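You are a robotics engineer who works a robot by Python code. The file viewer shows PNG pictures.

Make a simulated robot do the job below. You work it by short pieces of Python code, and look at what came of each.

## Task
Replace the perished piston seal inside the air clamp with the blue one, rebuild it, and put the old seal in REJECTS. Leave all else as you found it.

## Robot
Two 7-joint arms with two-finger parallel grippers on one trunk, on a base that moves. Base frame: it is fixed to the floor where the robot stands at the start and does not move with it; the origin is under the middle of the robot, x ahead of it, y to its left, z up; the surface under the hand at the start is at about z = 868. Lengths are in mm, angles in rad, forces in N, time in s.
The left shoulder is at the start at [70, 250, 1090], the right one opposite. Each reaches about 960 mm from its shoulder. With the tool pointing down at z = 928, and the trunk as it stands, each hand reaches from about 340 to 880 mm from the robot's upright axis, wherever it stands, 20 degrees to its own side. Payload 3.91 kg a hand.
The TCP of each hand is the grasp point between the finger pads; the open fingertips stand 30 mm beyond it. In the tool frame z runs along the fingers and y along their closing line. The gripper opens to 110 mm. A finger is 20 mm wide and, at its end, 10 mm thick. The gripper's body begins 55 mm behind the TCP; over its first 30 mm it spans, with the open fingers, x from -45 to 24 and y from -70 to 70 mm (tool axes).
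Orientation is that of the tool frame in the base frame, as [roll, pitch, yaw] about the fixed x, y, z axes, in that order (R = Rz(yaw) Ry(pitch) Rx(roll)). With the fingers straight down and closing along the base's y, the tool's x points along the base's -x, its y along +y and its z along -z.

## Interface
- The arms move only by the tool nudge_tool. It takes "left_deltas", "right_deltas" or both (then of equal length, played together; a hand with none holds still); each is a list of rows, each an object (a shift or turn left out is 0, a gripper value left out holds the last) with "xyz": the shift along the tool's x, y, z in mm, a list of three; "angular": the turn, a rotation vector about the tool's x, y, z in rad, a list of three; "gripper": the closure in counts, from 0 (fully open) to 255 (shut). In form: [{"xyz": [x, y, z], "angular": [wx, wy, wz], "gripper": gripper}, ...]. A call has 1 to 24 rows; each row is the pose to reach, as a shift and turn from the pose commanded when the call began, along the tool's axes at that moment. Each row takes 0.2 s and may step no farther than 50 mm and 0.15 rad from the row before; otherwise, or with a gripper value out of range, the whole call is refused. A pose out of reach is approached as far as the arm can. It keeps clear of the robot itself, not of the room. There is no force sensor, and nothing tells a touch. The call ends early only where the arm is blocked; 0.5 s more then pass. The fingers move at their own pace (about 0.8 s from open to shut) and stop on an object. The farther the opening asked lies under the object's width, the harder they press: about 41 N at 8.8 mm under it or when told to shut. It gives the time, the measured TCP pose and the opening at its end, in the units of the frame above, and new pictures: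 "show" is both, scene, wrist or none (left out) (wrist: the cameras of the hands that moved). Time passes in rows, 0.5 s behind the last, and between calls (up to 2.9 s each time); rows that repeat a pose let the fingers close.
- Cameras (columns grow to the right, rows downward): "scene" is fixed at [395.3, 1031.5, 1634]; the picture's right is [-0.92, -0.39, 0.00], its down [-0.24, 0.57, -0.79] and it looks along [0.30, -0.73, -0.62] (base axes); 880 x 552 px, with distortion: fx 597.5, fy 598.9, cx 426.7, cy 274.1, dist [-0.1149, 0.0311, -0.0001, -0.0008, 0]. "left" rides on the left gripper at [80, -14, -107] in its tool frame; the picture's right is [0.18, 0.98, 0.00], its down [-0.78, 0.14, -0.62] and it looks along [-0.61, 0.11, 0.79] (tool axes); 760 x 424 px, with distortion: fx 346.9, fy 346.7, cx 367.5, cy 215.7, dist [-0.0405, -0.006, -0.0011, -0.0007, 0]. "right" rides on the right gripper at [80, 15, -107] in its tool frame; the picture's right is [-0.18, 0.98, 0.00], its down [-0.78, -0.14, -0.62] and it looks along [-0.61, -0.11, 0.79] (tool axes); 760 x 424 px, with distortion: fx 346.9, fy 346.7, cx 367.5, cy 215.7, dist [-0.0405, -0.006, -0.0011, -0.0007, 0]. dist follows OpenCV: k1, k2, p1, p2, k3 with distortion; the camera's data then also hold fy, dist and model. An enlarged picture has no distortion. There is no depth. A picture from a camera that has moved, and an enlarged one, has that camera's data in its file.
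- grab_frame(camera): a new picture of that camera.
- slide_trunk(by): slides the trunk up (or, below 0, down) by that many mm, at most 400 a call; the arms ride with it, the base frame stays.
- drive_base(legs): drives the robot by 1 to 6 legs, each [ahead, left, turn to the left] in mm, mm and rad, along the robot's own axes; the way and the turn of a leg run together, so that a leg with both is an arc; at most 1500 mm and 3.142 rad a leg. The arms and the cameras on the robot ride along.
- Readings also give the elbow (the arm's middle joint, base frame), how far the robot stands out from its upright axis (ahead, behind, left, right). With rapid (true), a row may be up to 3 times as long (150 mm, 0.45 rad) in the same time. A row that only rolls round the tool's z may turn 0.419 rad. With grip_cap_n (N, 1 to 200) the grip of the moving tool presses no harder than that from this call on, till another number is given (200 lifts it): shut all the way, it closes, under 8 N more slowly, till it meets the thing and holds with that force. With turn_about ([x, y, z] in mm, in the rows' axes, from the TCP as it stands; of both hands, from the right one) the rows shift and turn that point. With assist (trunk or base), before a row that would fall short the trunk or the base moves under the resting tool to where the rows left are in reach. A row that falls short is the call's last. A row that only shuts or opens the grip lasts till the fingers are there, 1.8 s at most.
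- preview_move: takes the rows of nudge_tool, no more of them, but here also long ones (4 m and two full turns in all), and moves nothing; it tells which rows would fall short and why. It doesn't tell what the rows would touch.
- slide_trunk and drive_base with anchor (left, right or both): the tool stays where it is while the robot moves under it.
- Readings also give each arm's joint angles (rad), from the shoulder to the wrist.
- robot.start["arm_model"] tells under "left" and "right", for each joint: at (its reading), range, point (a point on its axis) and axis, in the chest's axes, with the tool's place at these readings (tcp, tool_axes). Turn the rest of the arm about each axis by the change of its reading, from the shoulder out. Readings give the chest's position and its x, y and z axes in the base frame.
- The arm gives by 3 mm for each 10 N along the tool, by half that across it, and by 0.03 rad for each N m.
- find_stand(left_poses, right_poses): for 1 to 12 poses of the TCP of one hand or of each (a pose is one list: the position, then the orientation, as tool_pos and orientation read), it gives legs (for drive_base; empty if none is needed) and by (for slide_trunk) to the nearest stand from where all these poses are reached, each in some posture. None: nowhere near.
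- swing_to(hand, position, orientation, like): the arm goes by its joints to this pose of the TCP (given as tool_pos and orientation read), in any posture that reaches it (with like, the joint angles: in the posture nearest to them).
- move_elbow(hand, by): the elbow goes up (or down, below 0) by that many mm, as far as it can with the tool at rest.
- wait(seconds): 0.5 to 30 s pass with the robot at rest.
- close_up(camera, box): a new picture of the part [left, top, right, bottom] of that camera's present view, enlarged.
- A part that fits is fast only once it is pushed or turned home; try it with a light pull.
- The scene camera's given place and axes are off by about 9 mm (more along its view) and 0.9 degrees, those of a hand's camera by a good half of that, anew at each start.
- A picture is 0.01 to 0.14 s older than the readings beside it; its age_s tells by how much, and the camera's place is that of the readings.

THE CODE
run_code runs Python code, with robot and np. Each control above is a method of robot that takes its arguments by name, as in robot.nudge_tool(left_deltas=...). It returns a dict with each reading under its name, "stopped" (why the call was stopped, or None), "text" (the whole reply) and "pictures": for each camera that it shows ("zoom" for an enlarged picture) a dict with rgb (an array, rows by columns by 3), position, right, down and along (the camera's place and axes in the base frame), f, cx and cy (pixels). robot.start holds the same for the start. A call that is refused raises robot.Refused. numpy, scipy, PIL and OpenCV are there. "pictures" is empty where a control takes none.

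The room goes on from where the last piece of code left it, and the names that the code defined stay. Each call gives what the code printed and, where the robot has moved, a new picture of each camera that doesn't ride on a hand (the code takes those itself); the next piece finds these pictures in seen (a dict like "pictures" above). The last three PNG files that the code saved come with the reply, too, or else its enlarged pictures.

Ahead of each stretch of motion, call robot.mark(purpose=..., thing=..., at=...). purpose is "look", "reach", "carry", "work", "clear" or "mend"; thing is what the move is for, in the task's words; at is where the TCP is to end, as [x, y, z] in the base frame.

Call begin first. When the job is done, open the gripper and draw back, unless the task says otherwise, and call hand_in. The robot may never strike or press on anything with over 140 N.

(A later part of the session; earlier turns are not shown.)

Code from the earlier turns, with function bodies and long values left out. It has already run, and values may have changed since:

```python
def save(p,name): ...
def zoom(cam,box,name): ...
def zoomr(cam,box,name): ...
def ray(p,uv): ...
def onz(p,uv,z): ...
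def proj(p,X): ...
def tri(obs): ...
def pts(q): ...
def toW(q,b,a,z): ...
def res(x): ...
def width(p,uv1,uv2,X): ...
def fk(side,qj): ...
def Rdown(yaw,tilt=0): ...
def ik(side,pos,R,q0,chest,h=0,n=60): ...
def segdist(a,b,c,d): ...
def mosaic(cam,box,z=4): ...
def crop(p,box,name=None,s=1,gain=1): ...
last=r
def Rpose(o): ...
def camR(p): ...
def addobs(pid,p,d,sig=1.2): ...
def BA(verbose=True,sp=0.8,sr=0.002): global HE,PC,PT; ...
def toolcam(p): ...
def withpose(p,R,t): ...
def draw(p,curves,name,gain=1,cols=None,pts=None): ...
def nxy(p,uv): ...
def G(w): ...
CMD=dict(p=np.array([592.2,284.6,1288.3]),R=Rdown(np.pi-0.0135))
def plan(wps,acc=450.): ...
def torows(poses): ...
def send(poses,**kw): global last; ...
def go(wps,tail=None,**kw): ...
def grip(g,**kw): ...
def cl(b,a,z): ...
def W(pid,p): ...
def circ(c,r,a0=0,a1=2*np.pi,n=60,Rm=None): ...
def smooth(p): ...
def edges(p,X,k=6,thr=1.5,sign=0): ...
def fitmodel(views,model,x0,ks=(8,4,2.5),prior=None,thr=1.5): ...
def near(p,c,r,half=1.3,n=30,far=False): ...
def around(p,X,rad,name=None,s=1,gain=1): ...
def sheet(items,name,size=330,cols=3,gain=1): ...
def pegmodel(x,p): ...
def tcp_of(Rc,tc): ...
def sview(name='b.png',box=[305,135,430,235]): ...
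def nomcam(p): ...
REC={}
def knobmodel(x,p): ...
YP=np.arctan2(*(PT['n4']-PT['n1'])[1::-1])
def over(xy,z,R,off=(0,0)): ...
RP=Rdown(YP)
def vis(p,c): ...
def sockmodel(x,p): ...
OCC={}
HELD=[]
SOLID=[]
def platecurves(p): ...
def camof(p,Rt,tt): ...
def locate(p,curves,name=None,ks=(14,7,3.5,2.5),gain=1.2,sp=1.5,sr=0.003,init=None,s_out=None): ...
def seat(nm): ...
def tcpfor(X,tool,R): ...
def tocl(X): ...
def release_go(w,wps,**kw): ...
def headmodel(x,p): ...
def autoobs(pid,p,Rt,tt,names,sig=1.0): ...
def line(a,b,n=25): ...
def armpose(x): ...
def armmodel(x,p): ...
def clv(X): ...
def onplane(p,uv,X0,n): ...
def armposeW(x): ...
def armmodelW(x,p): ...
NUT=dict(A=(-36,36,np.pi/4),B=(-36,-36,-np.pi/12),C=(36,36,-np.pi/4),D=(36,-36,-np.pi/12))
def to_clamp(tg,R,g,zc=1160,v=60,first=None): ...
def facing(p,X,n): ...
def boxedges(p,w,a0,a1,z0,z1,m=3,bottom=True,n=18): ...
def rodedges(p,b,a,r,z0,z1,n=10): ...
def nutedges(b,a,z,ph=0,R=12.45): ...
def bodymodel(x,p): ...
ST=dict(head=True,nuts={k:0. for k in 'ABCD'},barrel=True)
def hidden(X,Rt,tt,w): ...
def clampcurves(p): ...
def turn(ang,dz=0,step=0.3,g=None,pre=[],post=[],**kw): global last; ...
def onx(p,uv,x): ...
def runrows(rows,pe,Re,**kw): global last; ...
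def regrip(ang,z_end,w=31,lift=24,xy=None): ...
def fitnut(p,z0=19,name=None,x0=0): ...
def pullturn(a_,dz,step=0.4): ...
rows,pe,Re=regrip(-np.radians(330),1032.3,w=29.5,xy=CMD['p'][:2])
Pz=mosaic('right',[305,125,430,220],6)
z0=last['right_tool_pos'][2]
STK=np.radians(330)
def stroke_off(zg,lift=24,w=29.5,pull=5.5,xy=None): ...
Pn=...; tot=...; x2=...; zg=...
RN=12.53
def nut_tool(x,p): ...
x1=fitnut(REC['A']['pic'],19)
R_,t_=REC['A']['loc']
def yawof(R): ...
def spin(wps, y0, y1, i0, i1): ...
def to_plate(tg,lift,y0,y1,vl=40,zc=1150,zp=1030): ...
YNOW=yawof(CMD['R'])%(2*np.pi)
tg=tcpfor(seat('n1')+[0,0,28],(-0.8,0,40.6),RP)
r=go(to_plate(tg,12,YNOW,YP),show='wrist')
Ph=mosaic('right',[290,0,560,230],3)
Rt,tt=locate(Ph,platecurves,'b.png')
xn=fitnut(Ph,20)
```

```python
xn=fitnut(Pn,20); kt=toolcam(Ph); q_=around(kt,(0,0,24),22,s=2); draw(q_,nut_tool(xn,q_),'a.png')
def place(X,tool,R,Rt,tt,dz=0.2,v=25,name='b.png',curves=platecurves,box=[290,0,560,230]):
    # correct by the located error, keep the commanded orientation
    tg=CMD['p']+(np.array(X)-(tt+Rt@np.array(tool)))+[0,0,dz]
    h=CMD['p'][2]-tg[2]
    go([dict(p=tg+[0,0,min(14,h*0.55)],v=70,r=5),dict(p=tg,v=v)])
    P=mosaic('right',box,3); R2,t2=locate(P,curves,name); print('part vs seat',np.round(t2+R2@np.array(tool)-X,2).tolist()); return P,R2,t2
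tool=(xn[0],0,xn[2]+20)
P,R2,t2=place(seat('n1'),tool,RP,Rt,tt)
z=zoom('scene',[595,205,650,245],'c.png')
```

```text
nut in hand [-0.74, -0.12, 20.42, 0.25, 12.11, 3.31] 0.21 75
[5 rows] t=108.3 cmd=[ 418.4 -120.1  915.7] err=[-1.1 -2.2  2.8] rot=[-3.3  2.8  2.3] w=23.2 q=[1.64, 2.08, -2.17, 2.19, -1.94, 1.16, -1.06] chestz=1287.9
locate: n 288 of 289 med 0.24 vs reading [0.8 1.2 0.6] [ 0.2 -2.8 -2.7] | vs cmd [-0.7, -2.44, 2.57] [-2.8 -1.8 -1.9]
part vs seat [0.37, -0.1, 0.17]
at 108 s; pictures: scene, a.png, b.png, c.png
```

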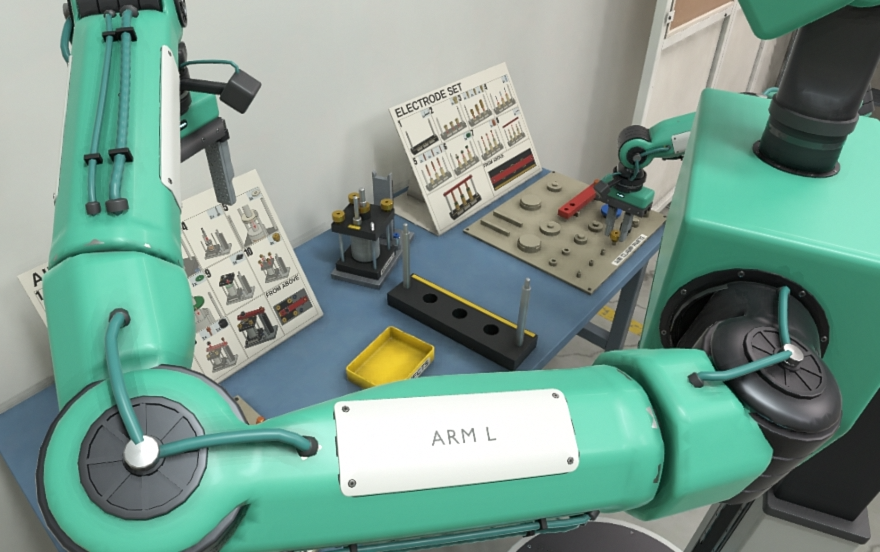

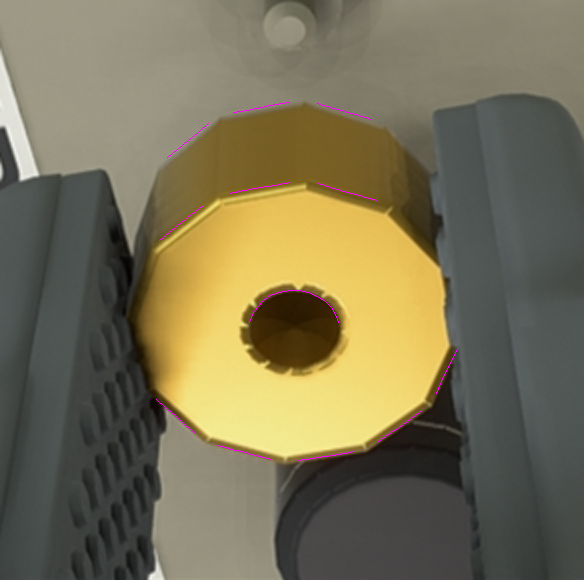

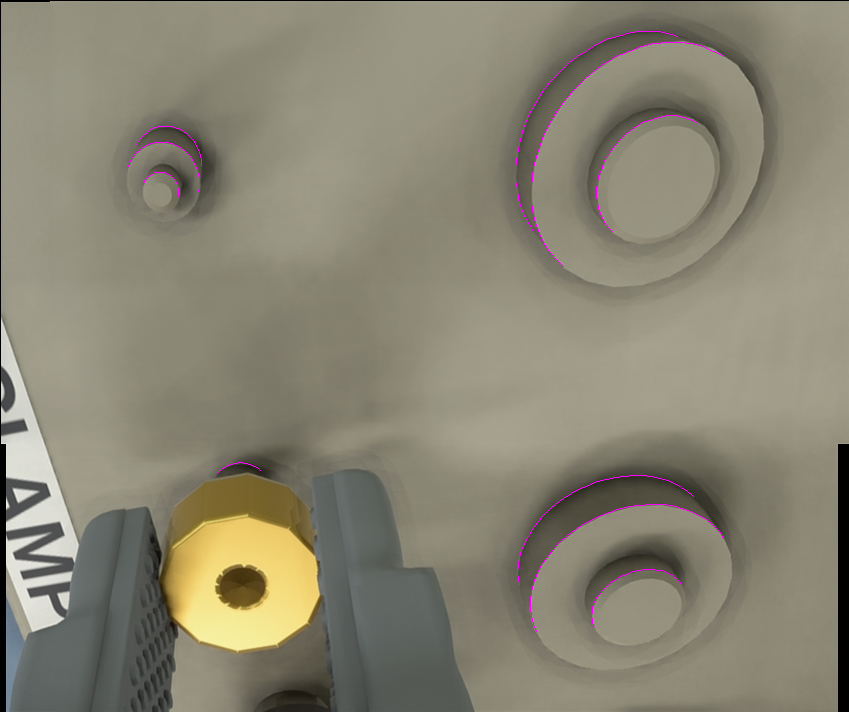

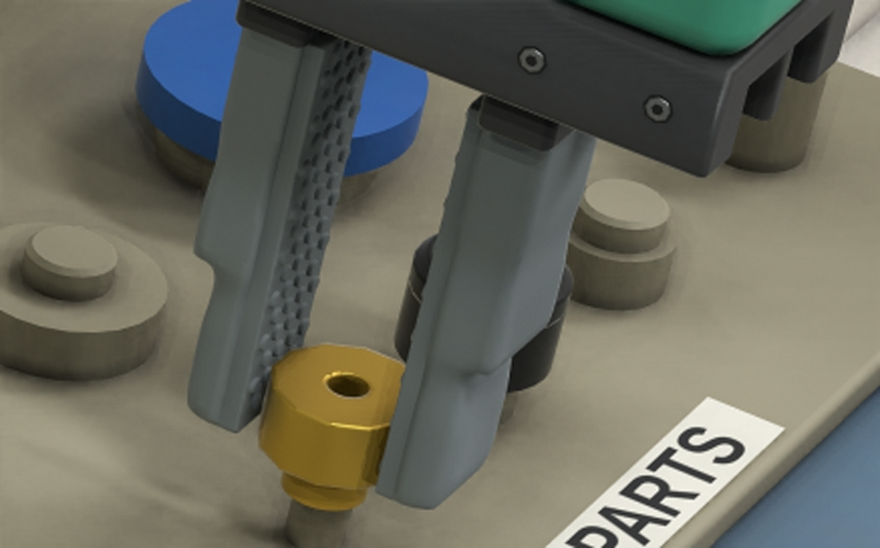

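```python
def letgo(w,thing):
    robot.mark(purpose='clear',thing=thing,at=(CMD['p']+[0,0,30]).tolist()); send([(CMD['p'],CMD['R'],G(w))]); HELD[:]=[]
def from_plate(tg,y0,y1,g=None,lift=22,zc=1150,vl=120,zp=1030):
    p0=CMD['p'].copy()
    w=[dict(p=p0+[0,0,lift],v=vl),dict(p=[p0[0],p0[1],max(zp,p0[2]+lift+60)],r=60),dict(p=[tg[0],tg[1],max(zc,tg[2]+60)],r=40),dict(p=tg+[0,0,20]),dict(p=tg,v=60)]
    if g is not None: w[2]['g']=g
    return spin(w,y0,y1,1,3)
def plan24(wps):
    return plan(wps)
REC['n1']=dict(p=CMD['p'].copy(),loc=(R2,t2),tool=tool); OCC['n1']=1; SOLID.append((*seat('n1')[:2],877,898,13))
letgo(34,'brass nut of the air clamp')
b,a,_=NUT['B']; tg=cl(b,a,1068); Y0=-2.27
robot.mark(purpose='reach',thing='brass nut of the air clamp',at=cl(b,a,1028).tolist())
wps=from_plate(tg,YP,Y0,G(33))
for w in wps: w['w']=0.745
ps=plan(wps); print(len(ps))
r=send(ps,show='wrist'); save(r['pictures']['right'],'a.png')
Ph=mosaic('right',[230,0,530,260],3); Rt,tt=locate(Ph,clampcurves,'b.png',gain=1.4); z=zoom('scene',[595,205,650,245],'c.png')
```

```text
[1 rows] t=109.5 cmd=[ 418.4 -120.1  915.7] err=[-1.7 -2.   0.9] rot=[-2.9  3.8  2.3] w=34.3 q=[1.64, 2.08, -2.18, 2.19, -1.94, 1.16, -1.05] chestz=1287.8
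28
[24 rows] t=114.9 cmd=[ 854.7  122.7 1132.3] err=[-3.2  0.4  1.4] rot=[-2.9  3.2 -0.8] w=33.5 q=[1.8, 0.81, -1.84, 1.51, -1.4, 1.48, 2.69] chestz=1291.7
[4 rows] t=116.2 cmd=[ 857.  124. 1068.] err=[-1.8 -0.5  1.2] rot=[0.9 2.6 4. ] w=33.5 q=[1.71, 0.8, -1.87, 1.51, -1.46, 1.38, 2.93] chestz=1291.7
locate: n 147 of 162 med 0.27 vs reading [ 1.2 -0.1  0.6] [ 2.  -1.  -1.6] | vs cmd [-0.97, -0.26, 1.22] [2.8 4.4 1.5]
at 116 s; pictures: scene, a.png, b.png, c.png
```

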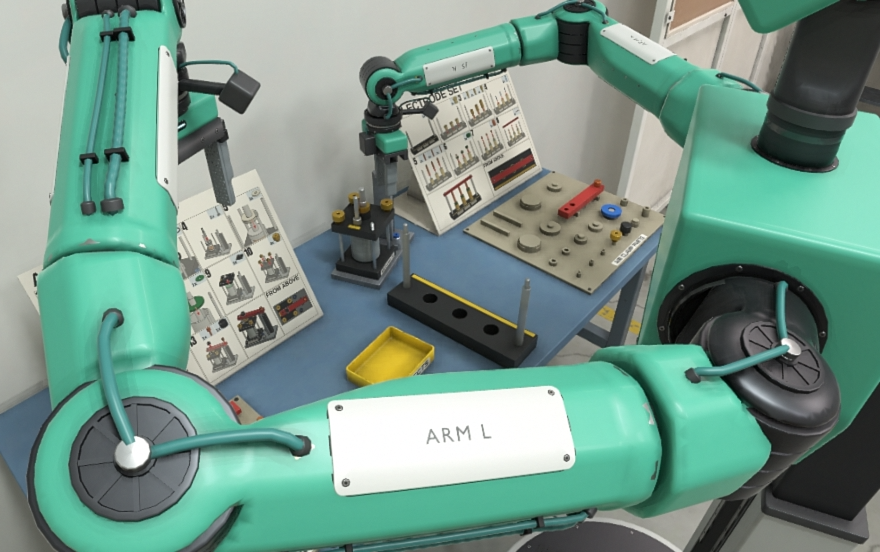

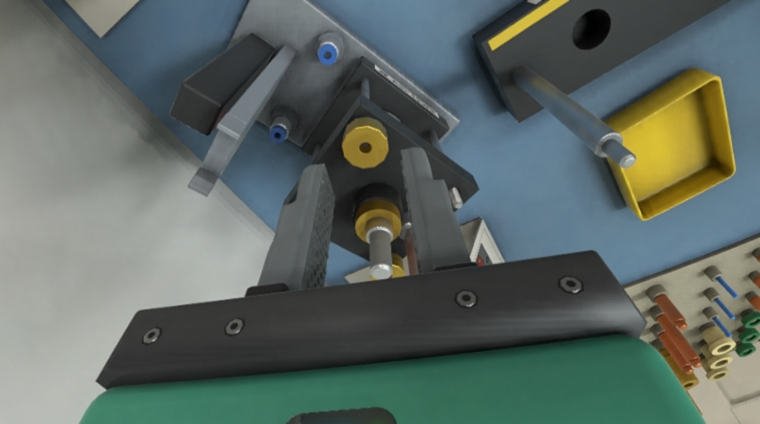

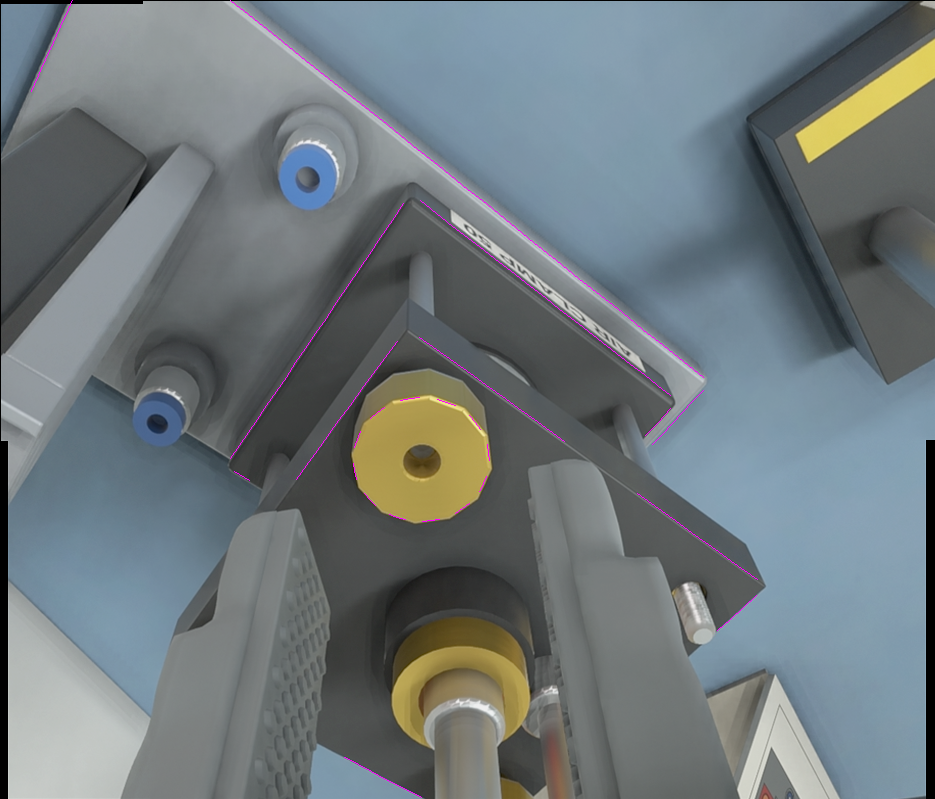

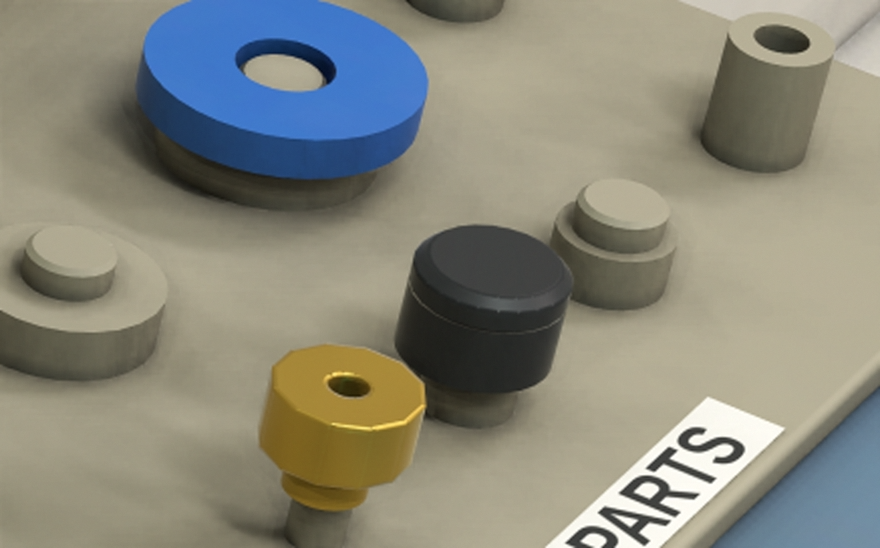

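```python
TR=mosaic('right',[590,50,750,230],3); TRc=camof(TR,Rt,tt)
def grab_nut(k,Rt,tt,z=1028.0):
    b,a,_=NUT[k]; tg=CMD['p']+(cl(b,a,z)-tt)
    go([dict(p=tg+[0,0,20],v=80,r=8),dict(p=tg,v=60)],tail=255); HELD[:]=[('cyl',0,0,18,38,12.6)]; ST['nuts'][k]=None
    assert 22.5<last['right_width']<25.2
    robot.mark(purpose='work',thing='brass nut of the air clamp',at=(tg+[0,0,10]).tolist()); return tg
def nutstate(name='a.png'):
    P=mosaic('right',[200,0,530,260],3); R_,t_=locate(P,clampcurves,name,gain=1.4); x=fitnut(P,19.5); X=tocl(t_+R_@x[:3]); print('   nut top',X); return P,R_,t_,x,X
gB=grab_nut('B',Rt,tt)
pullturn(STK,3.5); tot=STK
P,Rt,tt,xn,X=nutstate()
for i in range(3):
    dz=stroke_off(gB[2]+0.92*(i+1),lift=0,w=31.5,pull=3.5); tot+=STK; print('total',round(tot,2),'rise',round(dz,2))
P,Rt,tt,xn,X=nutstate()
```

```text
[5 rows] t=117.8 cmd=[ 858.   124.2 1026.8] err=[-1.6  0.5  0.4] rot=[0.9 2.6 4. ] w=23.4 q=[1.67, 0.78, -1.91, 1.49, -1.48, 1.31, 2.93] chestz=1291.9
[16 rows] t=121.4 cmd=[ 858.   124.2 1030.3] err=[-2.3 -1.  -2.2] rot=[ 1.2 -1.7  3.6] w=23.4 q=[1.61, 0.8, -1.8, 1.49, -1.53, 1.36, -2.82]
locate: n 109 of 130 med 0.37 vs reading [ 1.2 -0.3 -0. ] [ 2.4 -3.4 -0.8] | vs cmd [-0.72, -0.15, -2.08] [ 4.9 -3.4  1.7]
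nut in hand [1.05, -0.02, 17.41, 0.29, 11.92, 3.31] 0.06 75
   nut top [ -36.7  -36.2 1010.8]
[19 rows] t=126.1 cmd=[ 858.   124.2 1027.7] err=[-2.5 -1.   0.4] rot=[-1.1  0.2  1. ] w=23.4 q=[1.67, 0.78, -1.9, 1.49, -1.48, 1.31, 2.94]
[16 rows] t=129.7 cmd=[ 858.   124.2 1031.2] err=[-1.9 -0.7 -1.5] rot=[-1.2  1.7  6.6] w=23.4 q=[1.6, 0.8, -1.78, 1.49, -1.54, 1.38, -2.82]
total 11.52 rise 1.6
[19 rows] t=134.2 cmd=[ 858.   124.2 1028.6] err=[-1.  -0.3  0.8] rot=[ 1.5  3.4 -0. ] w=23.4 q=[1.66, 0.78, -1.9, 1.49, -1.48, 1.32, 2.94]
[16 rows] t=138.1 cmd=[ 858.   124.2 1032.1] err=[-0.2 -0.7 -1.1] rot=[-2.4 -0.9  6.6] w=23.4 q=[1.59, 0.8, -1.77, 1.49, -1.55, 1.38, -2.82]
total 17.28 rise 1.6
[19 rows] t=142.7 cmd=[ 858.   124.2 1029.5] err=[-1.3 -0.3 -0. ] rot=[1.5 3.4 1. ] w=23.4 q=[1.66, 0.78, -1.89, 1.49, -1.48, 1.32, 2.94]
[16 rows] t=146.3 cmd=[ 858.   124.2 1033. ] err=[-1.6  0.3 -1.9] rot=[-6.6  1.9 -0.4] w=23.4 q=[1.6, 0.8, -1.79, 1.49, -1.54, 1.38, -2.82]
total 23.04 rise 1.6
locate: n 107 of 134 med 0.32 vs reading [ 1.5 -0.6 -0.1] [ 2.9 -3.4 -2.1] | vs cmd [-0.25, 0.31, -2.48] [-1.2 -0.7 -2.4]
nut in hand [1.49, 0.0, 17.13, 0.27, 11.85, 3.31] 0.02 75
   nut top [ -36.7  -35.9 1013.4]
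at 146 s; pictures: scene, a.png
```

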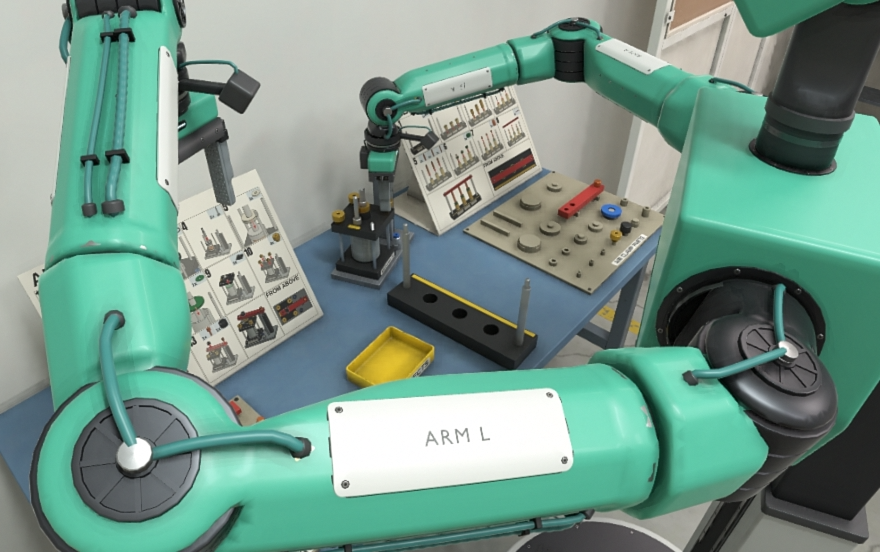

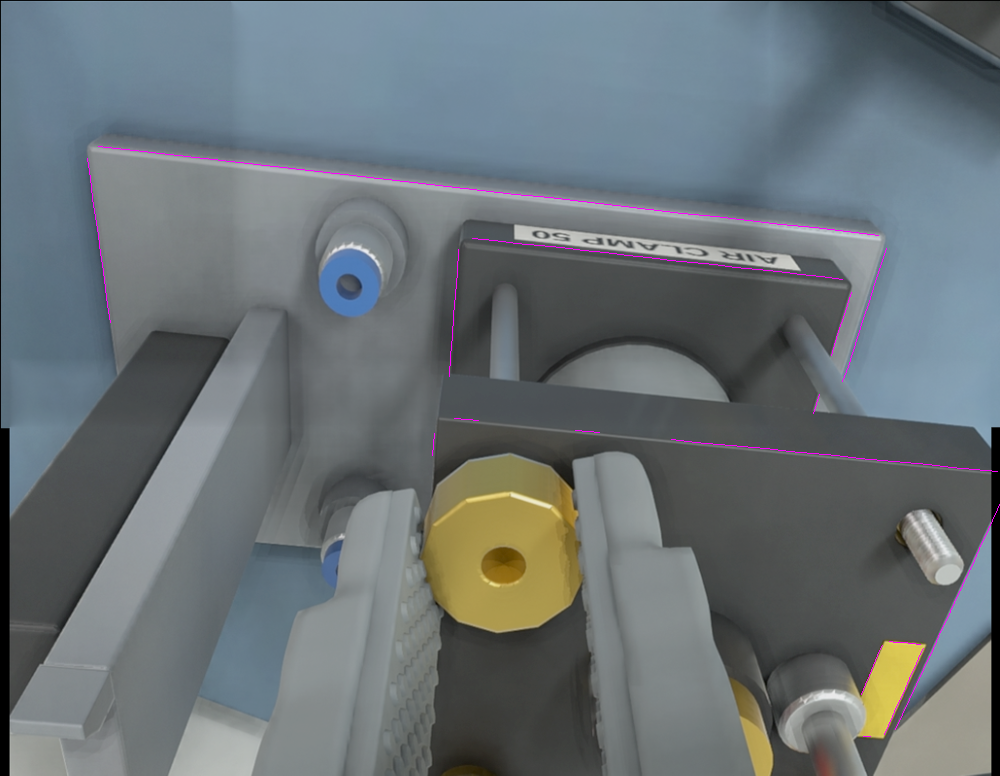

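```python
rows,pe,Re=regrip(-STK,gB[2]+4.2,w=31.5,lift=0,xy=CMD['p'][:2]+1.1*np.array([np.cos(Y0),np.sin(Y0)])); runrows(rows,pe,Re)
z0=last['right_tool_pos'][2]; YNOW=Y0
for i,a_ in enumerate((2.45,1.05,1.1,1.16)):
    r=pullturn(a_,5.5) if i==0 else turn(a_,step=0.4)
    tot+=a_; YNOW+=a_; dz=r['right_tool_pos'][2]-z0; print('total',round(tot,2),'rise',round(dz,2))
    if dz>3.4: break
P,Rt,tt,xn,X=nutstate()
```

```text
[19 rows] t=151.0 cmd=[ 857.3  123.4 1031. ] err=[-2.5  0.3  1.4] rot=[3.8 1.5 1. ] w=23.4 q=[1.67, 0.79, -1.88, 1.49, -1.48, 1.33, 2.94]
[7 rows] t=153.5 cmd=[ 857.3  123.4 1036.5] err=[-1.9  0.3 -1.7] rot=[-0.9  1.9  5. ] w=23.4 q=[1.63, 0.8, -1.82, 1.5, -1.52, 1.37, 0.49]
total 25.49 rise 2.4
[turn 1.05, 3 rows] t=154.5 cmd=[ 857.3  123.4 1036.5] err=[-2.2  0.6 -1.6] rot=[-4.   0.8  5. ] w=23.4 q=[1.62, 0.8, -1.81, 1.5, -1.52, 1.37, -0.56]
total 26.54 rise 2.5
[turn 1.10, 3 rows] t=155.6 cmd=[ 857.3  123.4 1036.5] err=[-2.9 -0.1 -1.1] rot=[ 3.2 -3.3  9. ] w=23.4 q=[1.62, 0.81, -1.8, 1.5, -1.53, 1.38, -1.66]
total 27.64 rise 3.0
[turn 1.16, 3 rows] t=156.6 cmd=[ 857.3  123.4 1036.5] err=[-1.9 -0.9 -0.6] rot=[3.7 0.3 3.2] w=23.4 q=[1.6, 0.81, -1.77, 1.5, -1.54, 1.39, -2.82]
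total 28.8 rise 3.5
locate: n 137 of 140 med 0.32 vs reading [ 0.4 -0.7  0.9] [ 2.9  3.1 -0.5] | vs cmd [-1.51, -0.15, -0.31] [8.1 4.5 0.8]
nut in hand [0.11, -0.02, 18.59, 0.27, 11.96, 3.31] 0.1 75
   nut top [ -37.5  -36.6 1017.6]
at 157 s; pictures: scene, a.png
```

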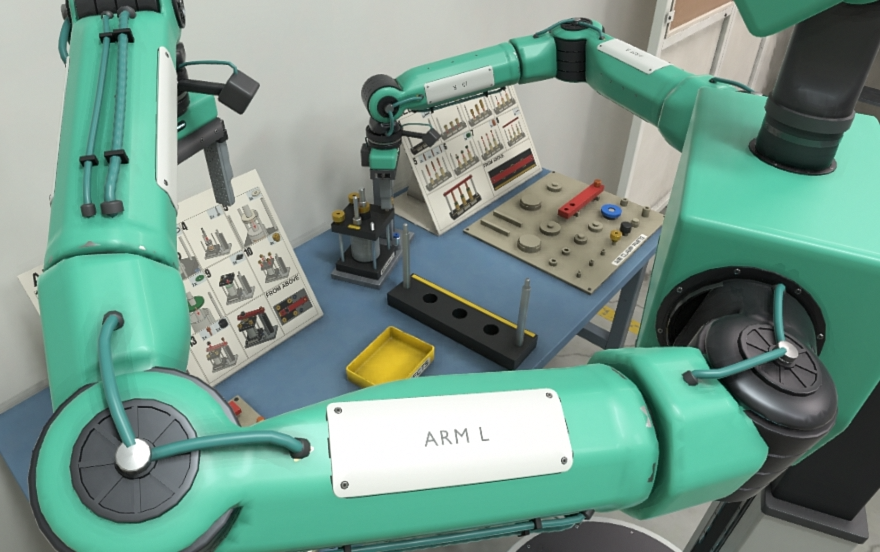

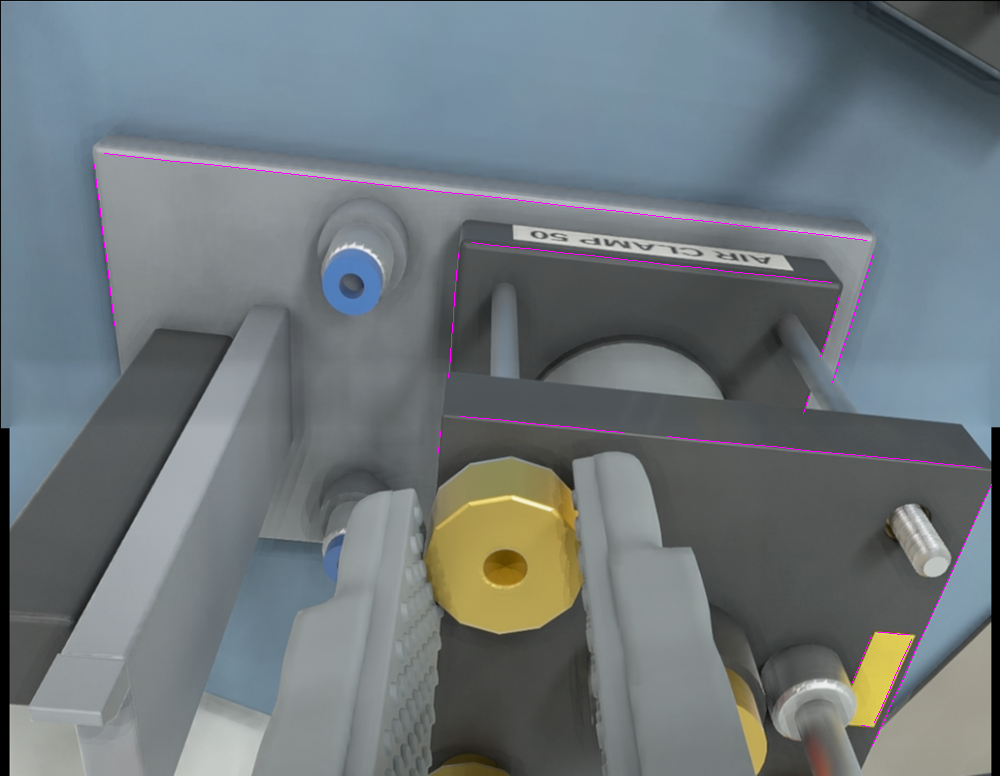

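```python
def nut_to_peg(k,peg,xn,ynow):
    del ST['nuts'][k]; tool=(xn[0],0,xn[2]+20)
    tg=tcpfor(seat(peg)+[0,0,28],tool,RP)+[1.0,1.5,-1.5]
    robot.mark(purpose='carry',thing='brass nut of the air clamp',at=tcpfor(seat(peg),tool,RP).tolist())
    r=go(to_plate(tg,13,ynow,YP))
    HELD[:]=[('cyl',xn[0],0,xn[2],xn[2]+13,12.6),('cyl',xn[0],0,xn[2],xn[2]+20,7)]
    Ph=mosaic('right',[290,0,560,230],3); Rt,tt=locate(Ph,platecurves,'b.png')
    kt=toolcam(Ph); q_=around(kt,(0,0,24),22,s=2); draw(q_,nut_tool(xn,q_),'a.png')
    print('nut vs peg',tt+Rt@np.array(tool)-seat(peg)); return tool,Rt,tt
tool,Rt,tt=nut_to_peg('B','n2',xn,YNOW)
```

```text
[22 rows] t=162.0 cmd=[435.  -72.6 942.7] err=[-2.9 -1.2  0.2] rot=[5.6 4.  2.3] w=23.4 q=[1.67, 2.04, -2.17, 2.31, -1.96, 1.23, -0.9] chestz=1291.4
locate: n 394 of 450 med 0.24 vs reading [0.6 0.5 0.5] [-1.3 -3.3 -3. ] | vs cmd [-1.71, -1.6, 1.4] [ 2.8 -1.1 -1.5]
nut vs peg [-0.7  0.  27.9]
at 162 s; pictures: scene, b.png, a.png
```

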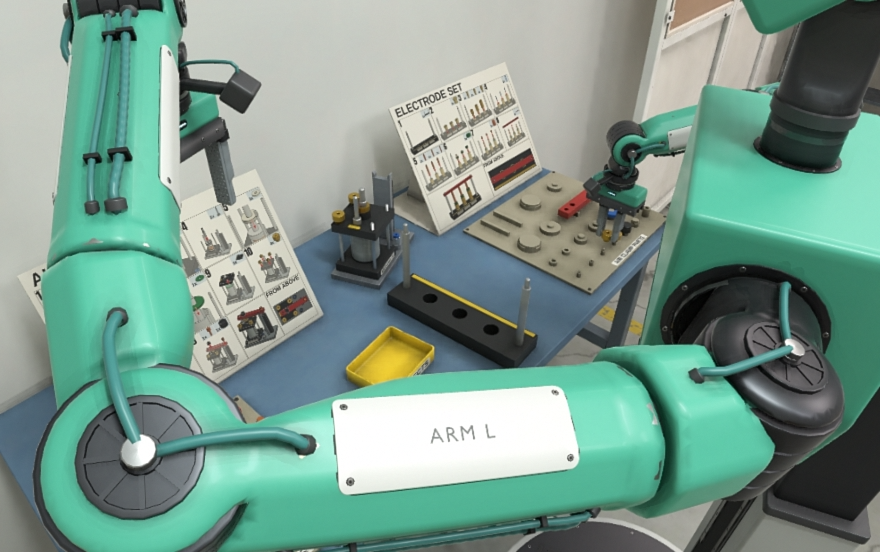

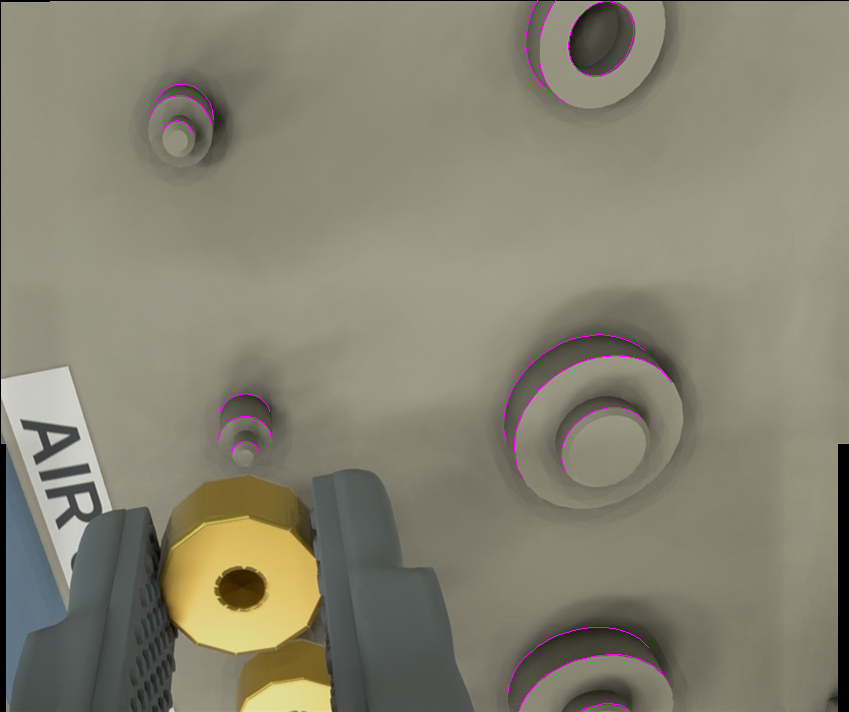

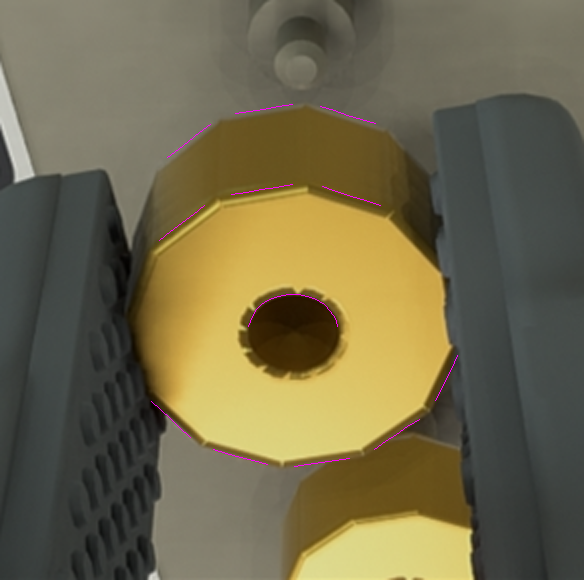

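```python
def seat_nut(peg,tool,Rt,tt):
    P,R2,t2=place(seat(peg),tool,RP,Rt,tt,dz=0.0)
    e=t2+R2@np.array(tool)-seat(peg); assert abs(e[2])<1.3 and np.hypot(*e[:2])<1.6
    REC[peg]=dict(p=CMD['p'].copy(),loc=(R2,t2),tool=tool); OCC[peg]=1; SOLID.append((*seat(peg)[:2],877,898,13))
    letgo(34,'brass nut of the air clamp')
def to_nut(k,y0,w=33):
    b,a,_=NUT[k]; tg=cl(b,a,1068)+[1,0.3,-1]
    robot.mark(purpose='reach',thing='brass nut of the air clamp',at=cl(b,a,1028).tolist())
    wps=from_plate(tg,YP,y0,G(w))
    for w_ in wps: w_['w']=0.745
    r=go(wps); Ph=mosaic('right',[230,0,530,260],3); return locate(Ph,clampcurves,'b.png',gain=1.4)
seat_nut('n2',tool,Rt,tt)
Y0=-1.26; Rt,tt=to_nut('D',Y0); z=zoom('scene',[575,205,650,265],'c.png')
```

```text
[5 rows] t=163.4 cmd=[435.7 -72.6 914.8] err=[-1.4 -2.   2.3] rot=[0.9 5.6 1.3] w=23.4 q=[1.6, 1.97, -2.2, 2.27, -2.0, 1.13, -0.85] chestz=1290.4
locate: n 261 of 276 med 0.24 vs reading [ 0.8  0.8 -0.7] [ 0.3 -1.7 -2.9] | vs cmd [-0.36, -0.89, 2.26] [ 1.4  2.  -3.1]
part vs seat [1.23, 0.65, 0.86]
[1 rows] t=163.9 cmd=[435.7 -72.6 914.8] err=[-0.9 -1.6 -0. ] rot=[0.6 7.8 0.3] w=34.2 q=[1.6, 1.96, -2.21, 2.27, -2.0, 1.13, -0.84] chestz=1290.7
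[22 rows] t=169.3 cmd=[ 929.9  127.9 1067. ] err=[-1.5 -0.5 -0.1] rot=[-1.4  4.4  8. ] w=33.1 q=[1.66, 0.63, -1.83, 1.18, -1.43, 1.41, 1.77] chestz=1291.9
locate: n 190 of 218 med 0.38 vs reading [ 2.3 -0.1  0.5] [-1.6  2.2  0.4] | vs cmd [-0.23, 0.17, 0.72] [-4.9  8.   7.6]
at 169 s; pictures: scene, b.png, c.png
```

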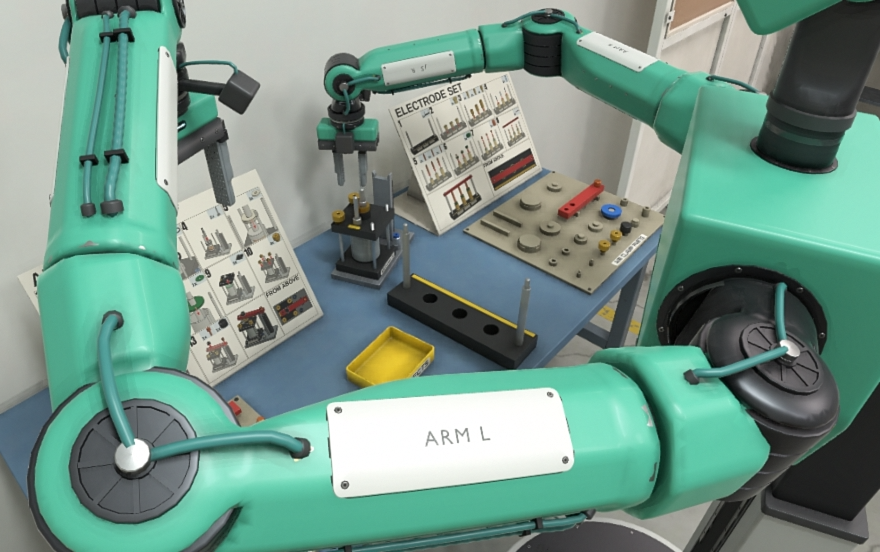

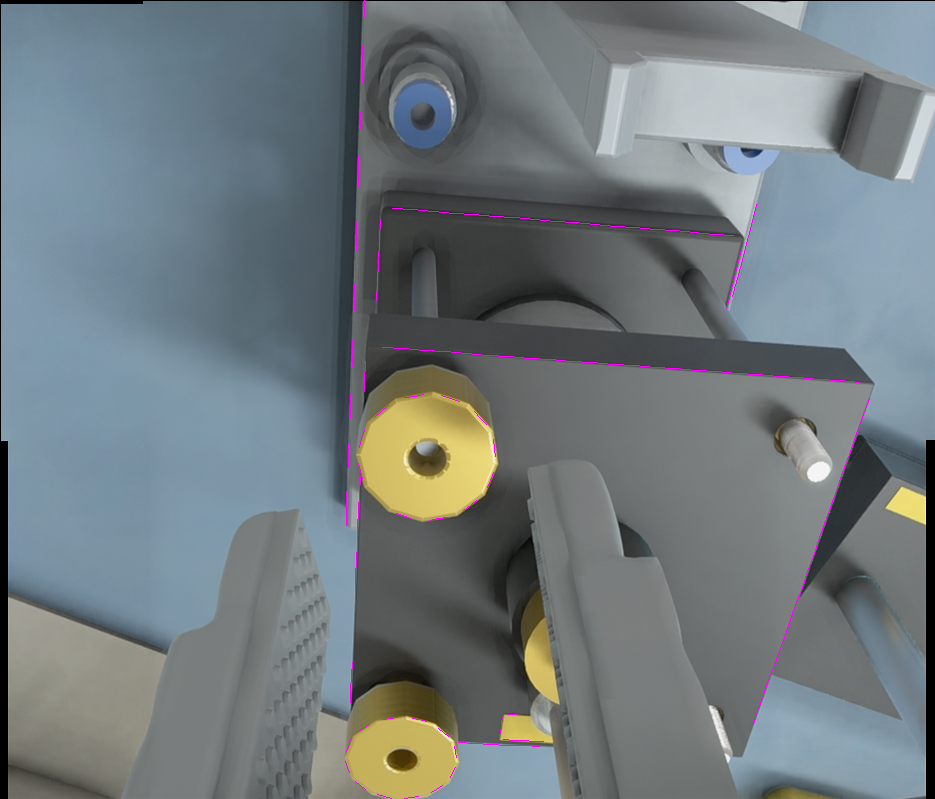

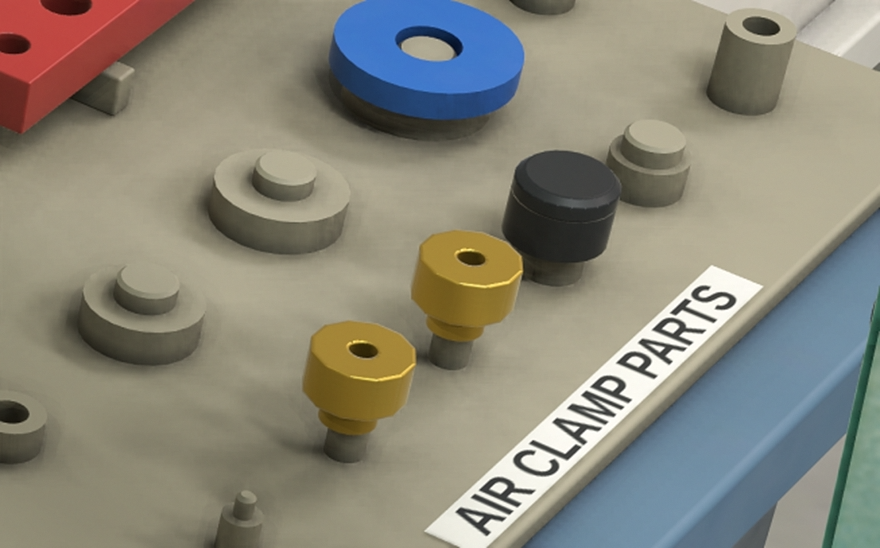

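```python
def unscrew(k,Rt,tt,y0,first,lastturn,lift,w):
    g=grab_nut(k,Rt,tt); y=y0
    pullturn(first,3.5); y+=first
    P,R_,t_,x,X=nutstate(); xy=CMD['p'][:2]+0.8*x[0]*np.array([np.cos(y0),np.sin(y0)])
    for i in range(3):
        stroke_off(g[2]+0.8+0.92*i,lift=lift,w=w,pull=3.5,xy=xy)
        if i==0:
            P,R_,t_,x,X=nutstate(); xy=xy+0.8*x[0]*np.array([np.cos(y-STK),np.sin(y-STK)])
    rows,pe,Re=regrip(-STK,g[2]+4.0,w=w,lift=lift,xy=xy); runrows(rows,pe,Re); y-=STK
    pullturn(lastturn,6.5); y+=lastturn
    P,R_,t_,x,X=nutstate(); return x,X,y
xn,X,YNOW=unscrew('D',Rt,tt,Y0,4.62,4.4,0,31.5); print(YNOW)
```

```text
[5 rows] t=170.9 cmd=[ 929.2  127.4 1027.3] err=[-1.9  0.   1.1] rot=[0.2 2.8 2. ] w=23.1 q=[1.61, 0.63, -1.84, 1.18, -1.45, 1.35, 1.77] chestz=1291.3
[13 rows] t=174.0 cmd=[ 929.2  127.4 1030.8] err=[-0.7  0.  -2.2] rot=[0.1 2.1 4.2] w=23.1 q=[1.54, 0.64, -1.72, 1.18, -1.53, 1.41, -2.84]
locate: n 46 of 176 med 0.31 vs reading [ 1.2 -1.2  0.7] [-0.4 -1.4  0.3] | vs cmd [0.12, 0.21, -1.69] [2.  1.2 3.8]
nut in hand [0.4, -0.1, 18.41, 0.26, 11.89, 3.28] 0.05 75
   nut top [  35.9  -36.1 1010.7]
[19 rows] t=179.2 cmd=[ 929.2  127.1 1028.1] err=[-1.1  0.   0.3] rot=[0.6 3.2 1.6] w=23.1 q=[1.63, 0.62, -1.88, 1.18, -1.42, 1.34, 2.91]
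[16 rows] t=182.8 cmd=[ 929.2  127.1 1031.6] err=[-3.3 -0.8 -1.8] rot=[-0.5  5.   5.2] w=23.1 q=[1.55, 0.64, -1.72, 1.18, -1.52, 1.41, -2.84]
locate: n 44 of 173 med 0.26 vs reading [2.4 0.2 0.2] [-0.2 -1.5 -0.4] | vs cmd [-0.46, 0.37, -1.66] [2.6 4.6 3.2]
nut in hand [-0.01, -0.06, 18.08, 0.26, 11.83, 3.28] 0.16 75
   nut top [  35.8  -36.1 1011.8]
[19 rows] t=187.5 cmd=[ 929.3  127.1 1029. ] err=[-1.2 -1.4  0.9] rot=[-0.2  2.6 -1.4] w=23.1 q=[1.63, 0.62, -1.87, 1.18, -1.42, 1.34, 2.92]
[16 rows] t=191.1 cmd=[ 929.3  127.1 1032.5] err=[-2.5  0.1  0.3] rot=[1.3 1.3 4.2] w=23.1 q=[1.56, 0.64, -1.73, 1.18, -1.52, 1.41, -2.84]
[19 rows] t=195.8 cmd=[ 929.3  127.1 1029.9] err=[-1.8  0.8  0.7] rot=[-2.  -4.6  2.6] w=23.1 q=[1.61, 0.63, -1.84, 1.18, -1.45, 1.35, 2.92]
[16 rows] t=199.5 cmd=[ 929.3  127.1 1033.4] err=[-2.   1.1 -1. ] rot=[-0.8  0.8 10.2] w=23.1 q=[1.55, 0.64, -1.71, 1.18, -1.53, 1.41, -2.84]
[19 rows] t=204.5 cmd=[ 929.3  127.1 1031.3] err=[-2.3  0.9  1. ] rot=[-1.5  5.4 -2.4] w=23.1 q=[1.62, 0.63, -1.84, 1.17, -1.44, 1.36, 2.91]
[12 rows] t=207.4 cmd=[ 929.3  127.1 1037.8] err=[-1.1  0.3  0.5] rot=[-2.1 -0.3  3.6] w=23.1 q=[1.58, 0.64, -1.75, 1.18, -1.5, 1.41, -1.48]
locate: n 56 of 193 med 0.24 vs reading [0.4 0.2 0.9] [-0.3  0.1 -0.5] | vs cmd [-0.73, 0.68, 1.22] [-1.2 -2.2  1.7]
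nut in hand [-0.21, -0.12, 19.71, 0.25, 12.1, 3.35] 0.07 75
   nut top [  35.6  -36.  1019.3]
2.0004134684187136
at 207 s; pictures: scene, a.png
```

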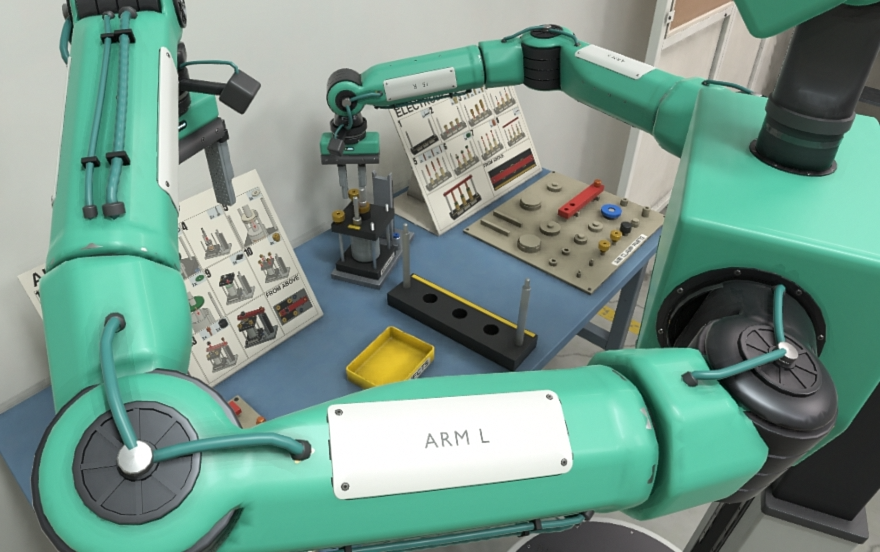

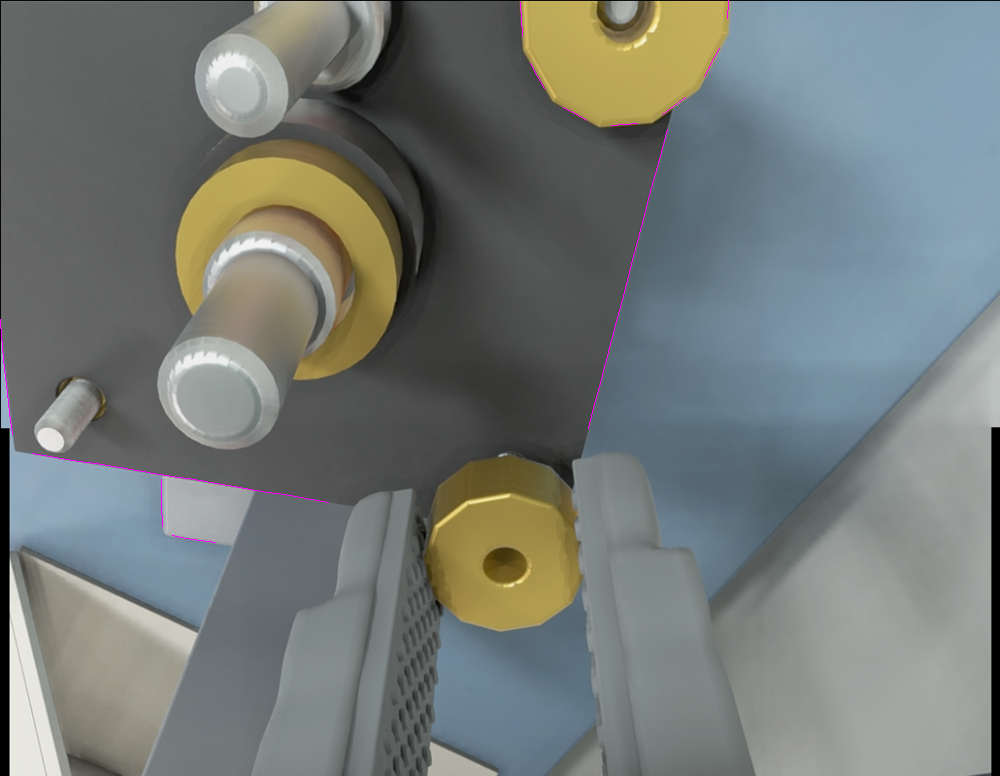

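```python
tool,Rt,tt=nut_to_peg('D','n3',xn,YNOW)
e=tt+Rt@np.array(tool)-seat('n3'); assert np.hypot(*e[:2])<4
seat_nut('n3',tool,Rt,tt)
Y0=-1.76; Rt,tt=to_nut('C',Y0,30); z=zoom('scene',[565,215,640,280],'c.png')
```

```text
[20 rows] t=211.8 cmd=[452.2 -23.2 943.8] err=[-1.2 -2.2  2.8] rot=[-1.7  1.2  6.3] w=23.1 q=[1.56, 1.88, -2.13, 2.39, -2.01, 1.19, -0.67] chestz=1292.0
locate: n 424 of 450 med 0.24 vs reading [ 0.3  1.5 -0.3] [-0.2 -2.7 -2.2] | vs cmd [-0.82, -0.56, 1.76] [-1.1 -4.1  3.1]
nut vs peg [ 0.3  0.9 28.3]
[5 rows] t=213.0 cmd=[451.9 -24.1 915.5] err=[-2.  -1.3  2.1] rot=[-3.6  1.9  6.3] w=23.1 q=[1.52, 1.83, -2.2, 2.34, -2.07, 1.1, -0.62] chestz=1292.0
locate: n 272 of 292 med 0.24 vs reading [0.9 1.5 0.3] [ 0.7 -2.5 -2.7] | vs cmd [-0.82, -0.71, 1.87] [-1.4 -2.3  3.2]
part vs seat [-0.07, -0.16, 0.11]
[1 rows] t=213.8 cmd=[451.9 -24.1 915.5] err=[-1.9 -1.3  2. ] rot=[-1.7  1.2  6.3] w=34.5 q=[1.52, 1.83, -2.2, 2.34, -2.07, 1.1, -0.63] chestz=1292.0
[24 rows] t=219.0 cmd=[ 926.3  199.8 1074.6] err=[-2.3 -0.8 -1.1] rot=[2.  5.3 8. ] w=30.7 q=[1.65, 0.55, -1.79, 1.22, -1.44, 1.43, 2.4] chestz=1291.9
[1 rows] t=219.7 cmd=[ 926.3  199.8 1067. ] err=[-2.8  1.  -1.3] rot=[1.6 3.3 8. ] w=30.7 q=[1.64, 0.55, -1.79, 1.22, -1.45, 1.42, 2.4] chestz=1291.9
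locate: n 102 of 166 med 0.27 vs reading [ 2.  -0.5  1.3] [-0.5  0.2 -0.3] | vs cmd [-1.34, 1.47, -0.03] [1.7 6.  6.7]
at 220 s; pictures: scene, a.png, b.png, c.png
```

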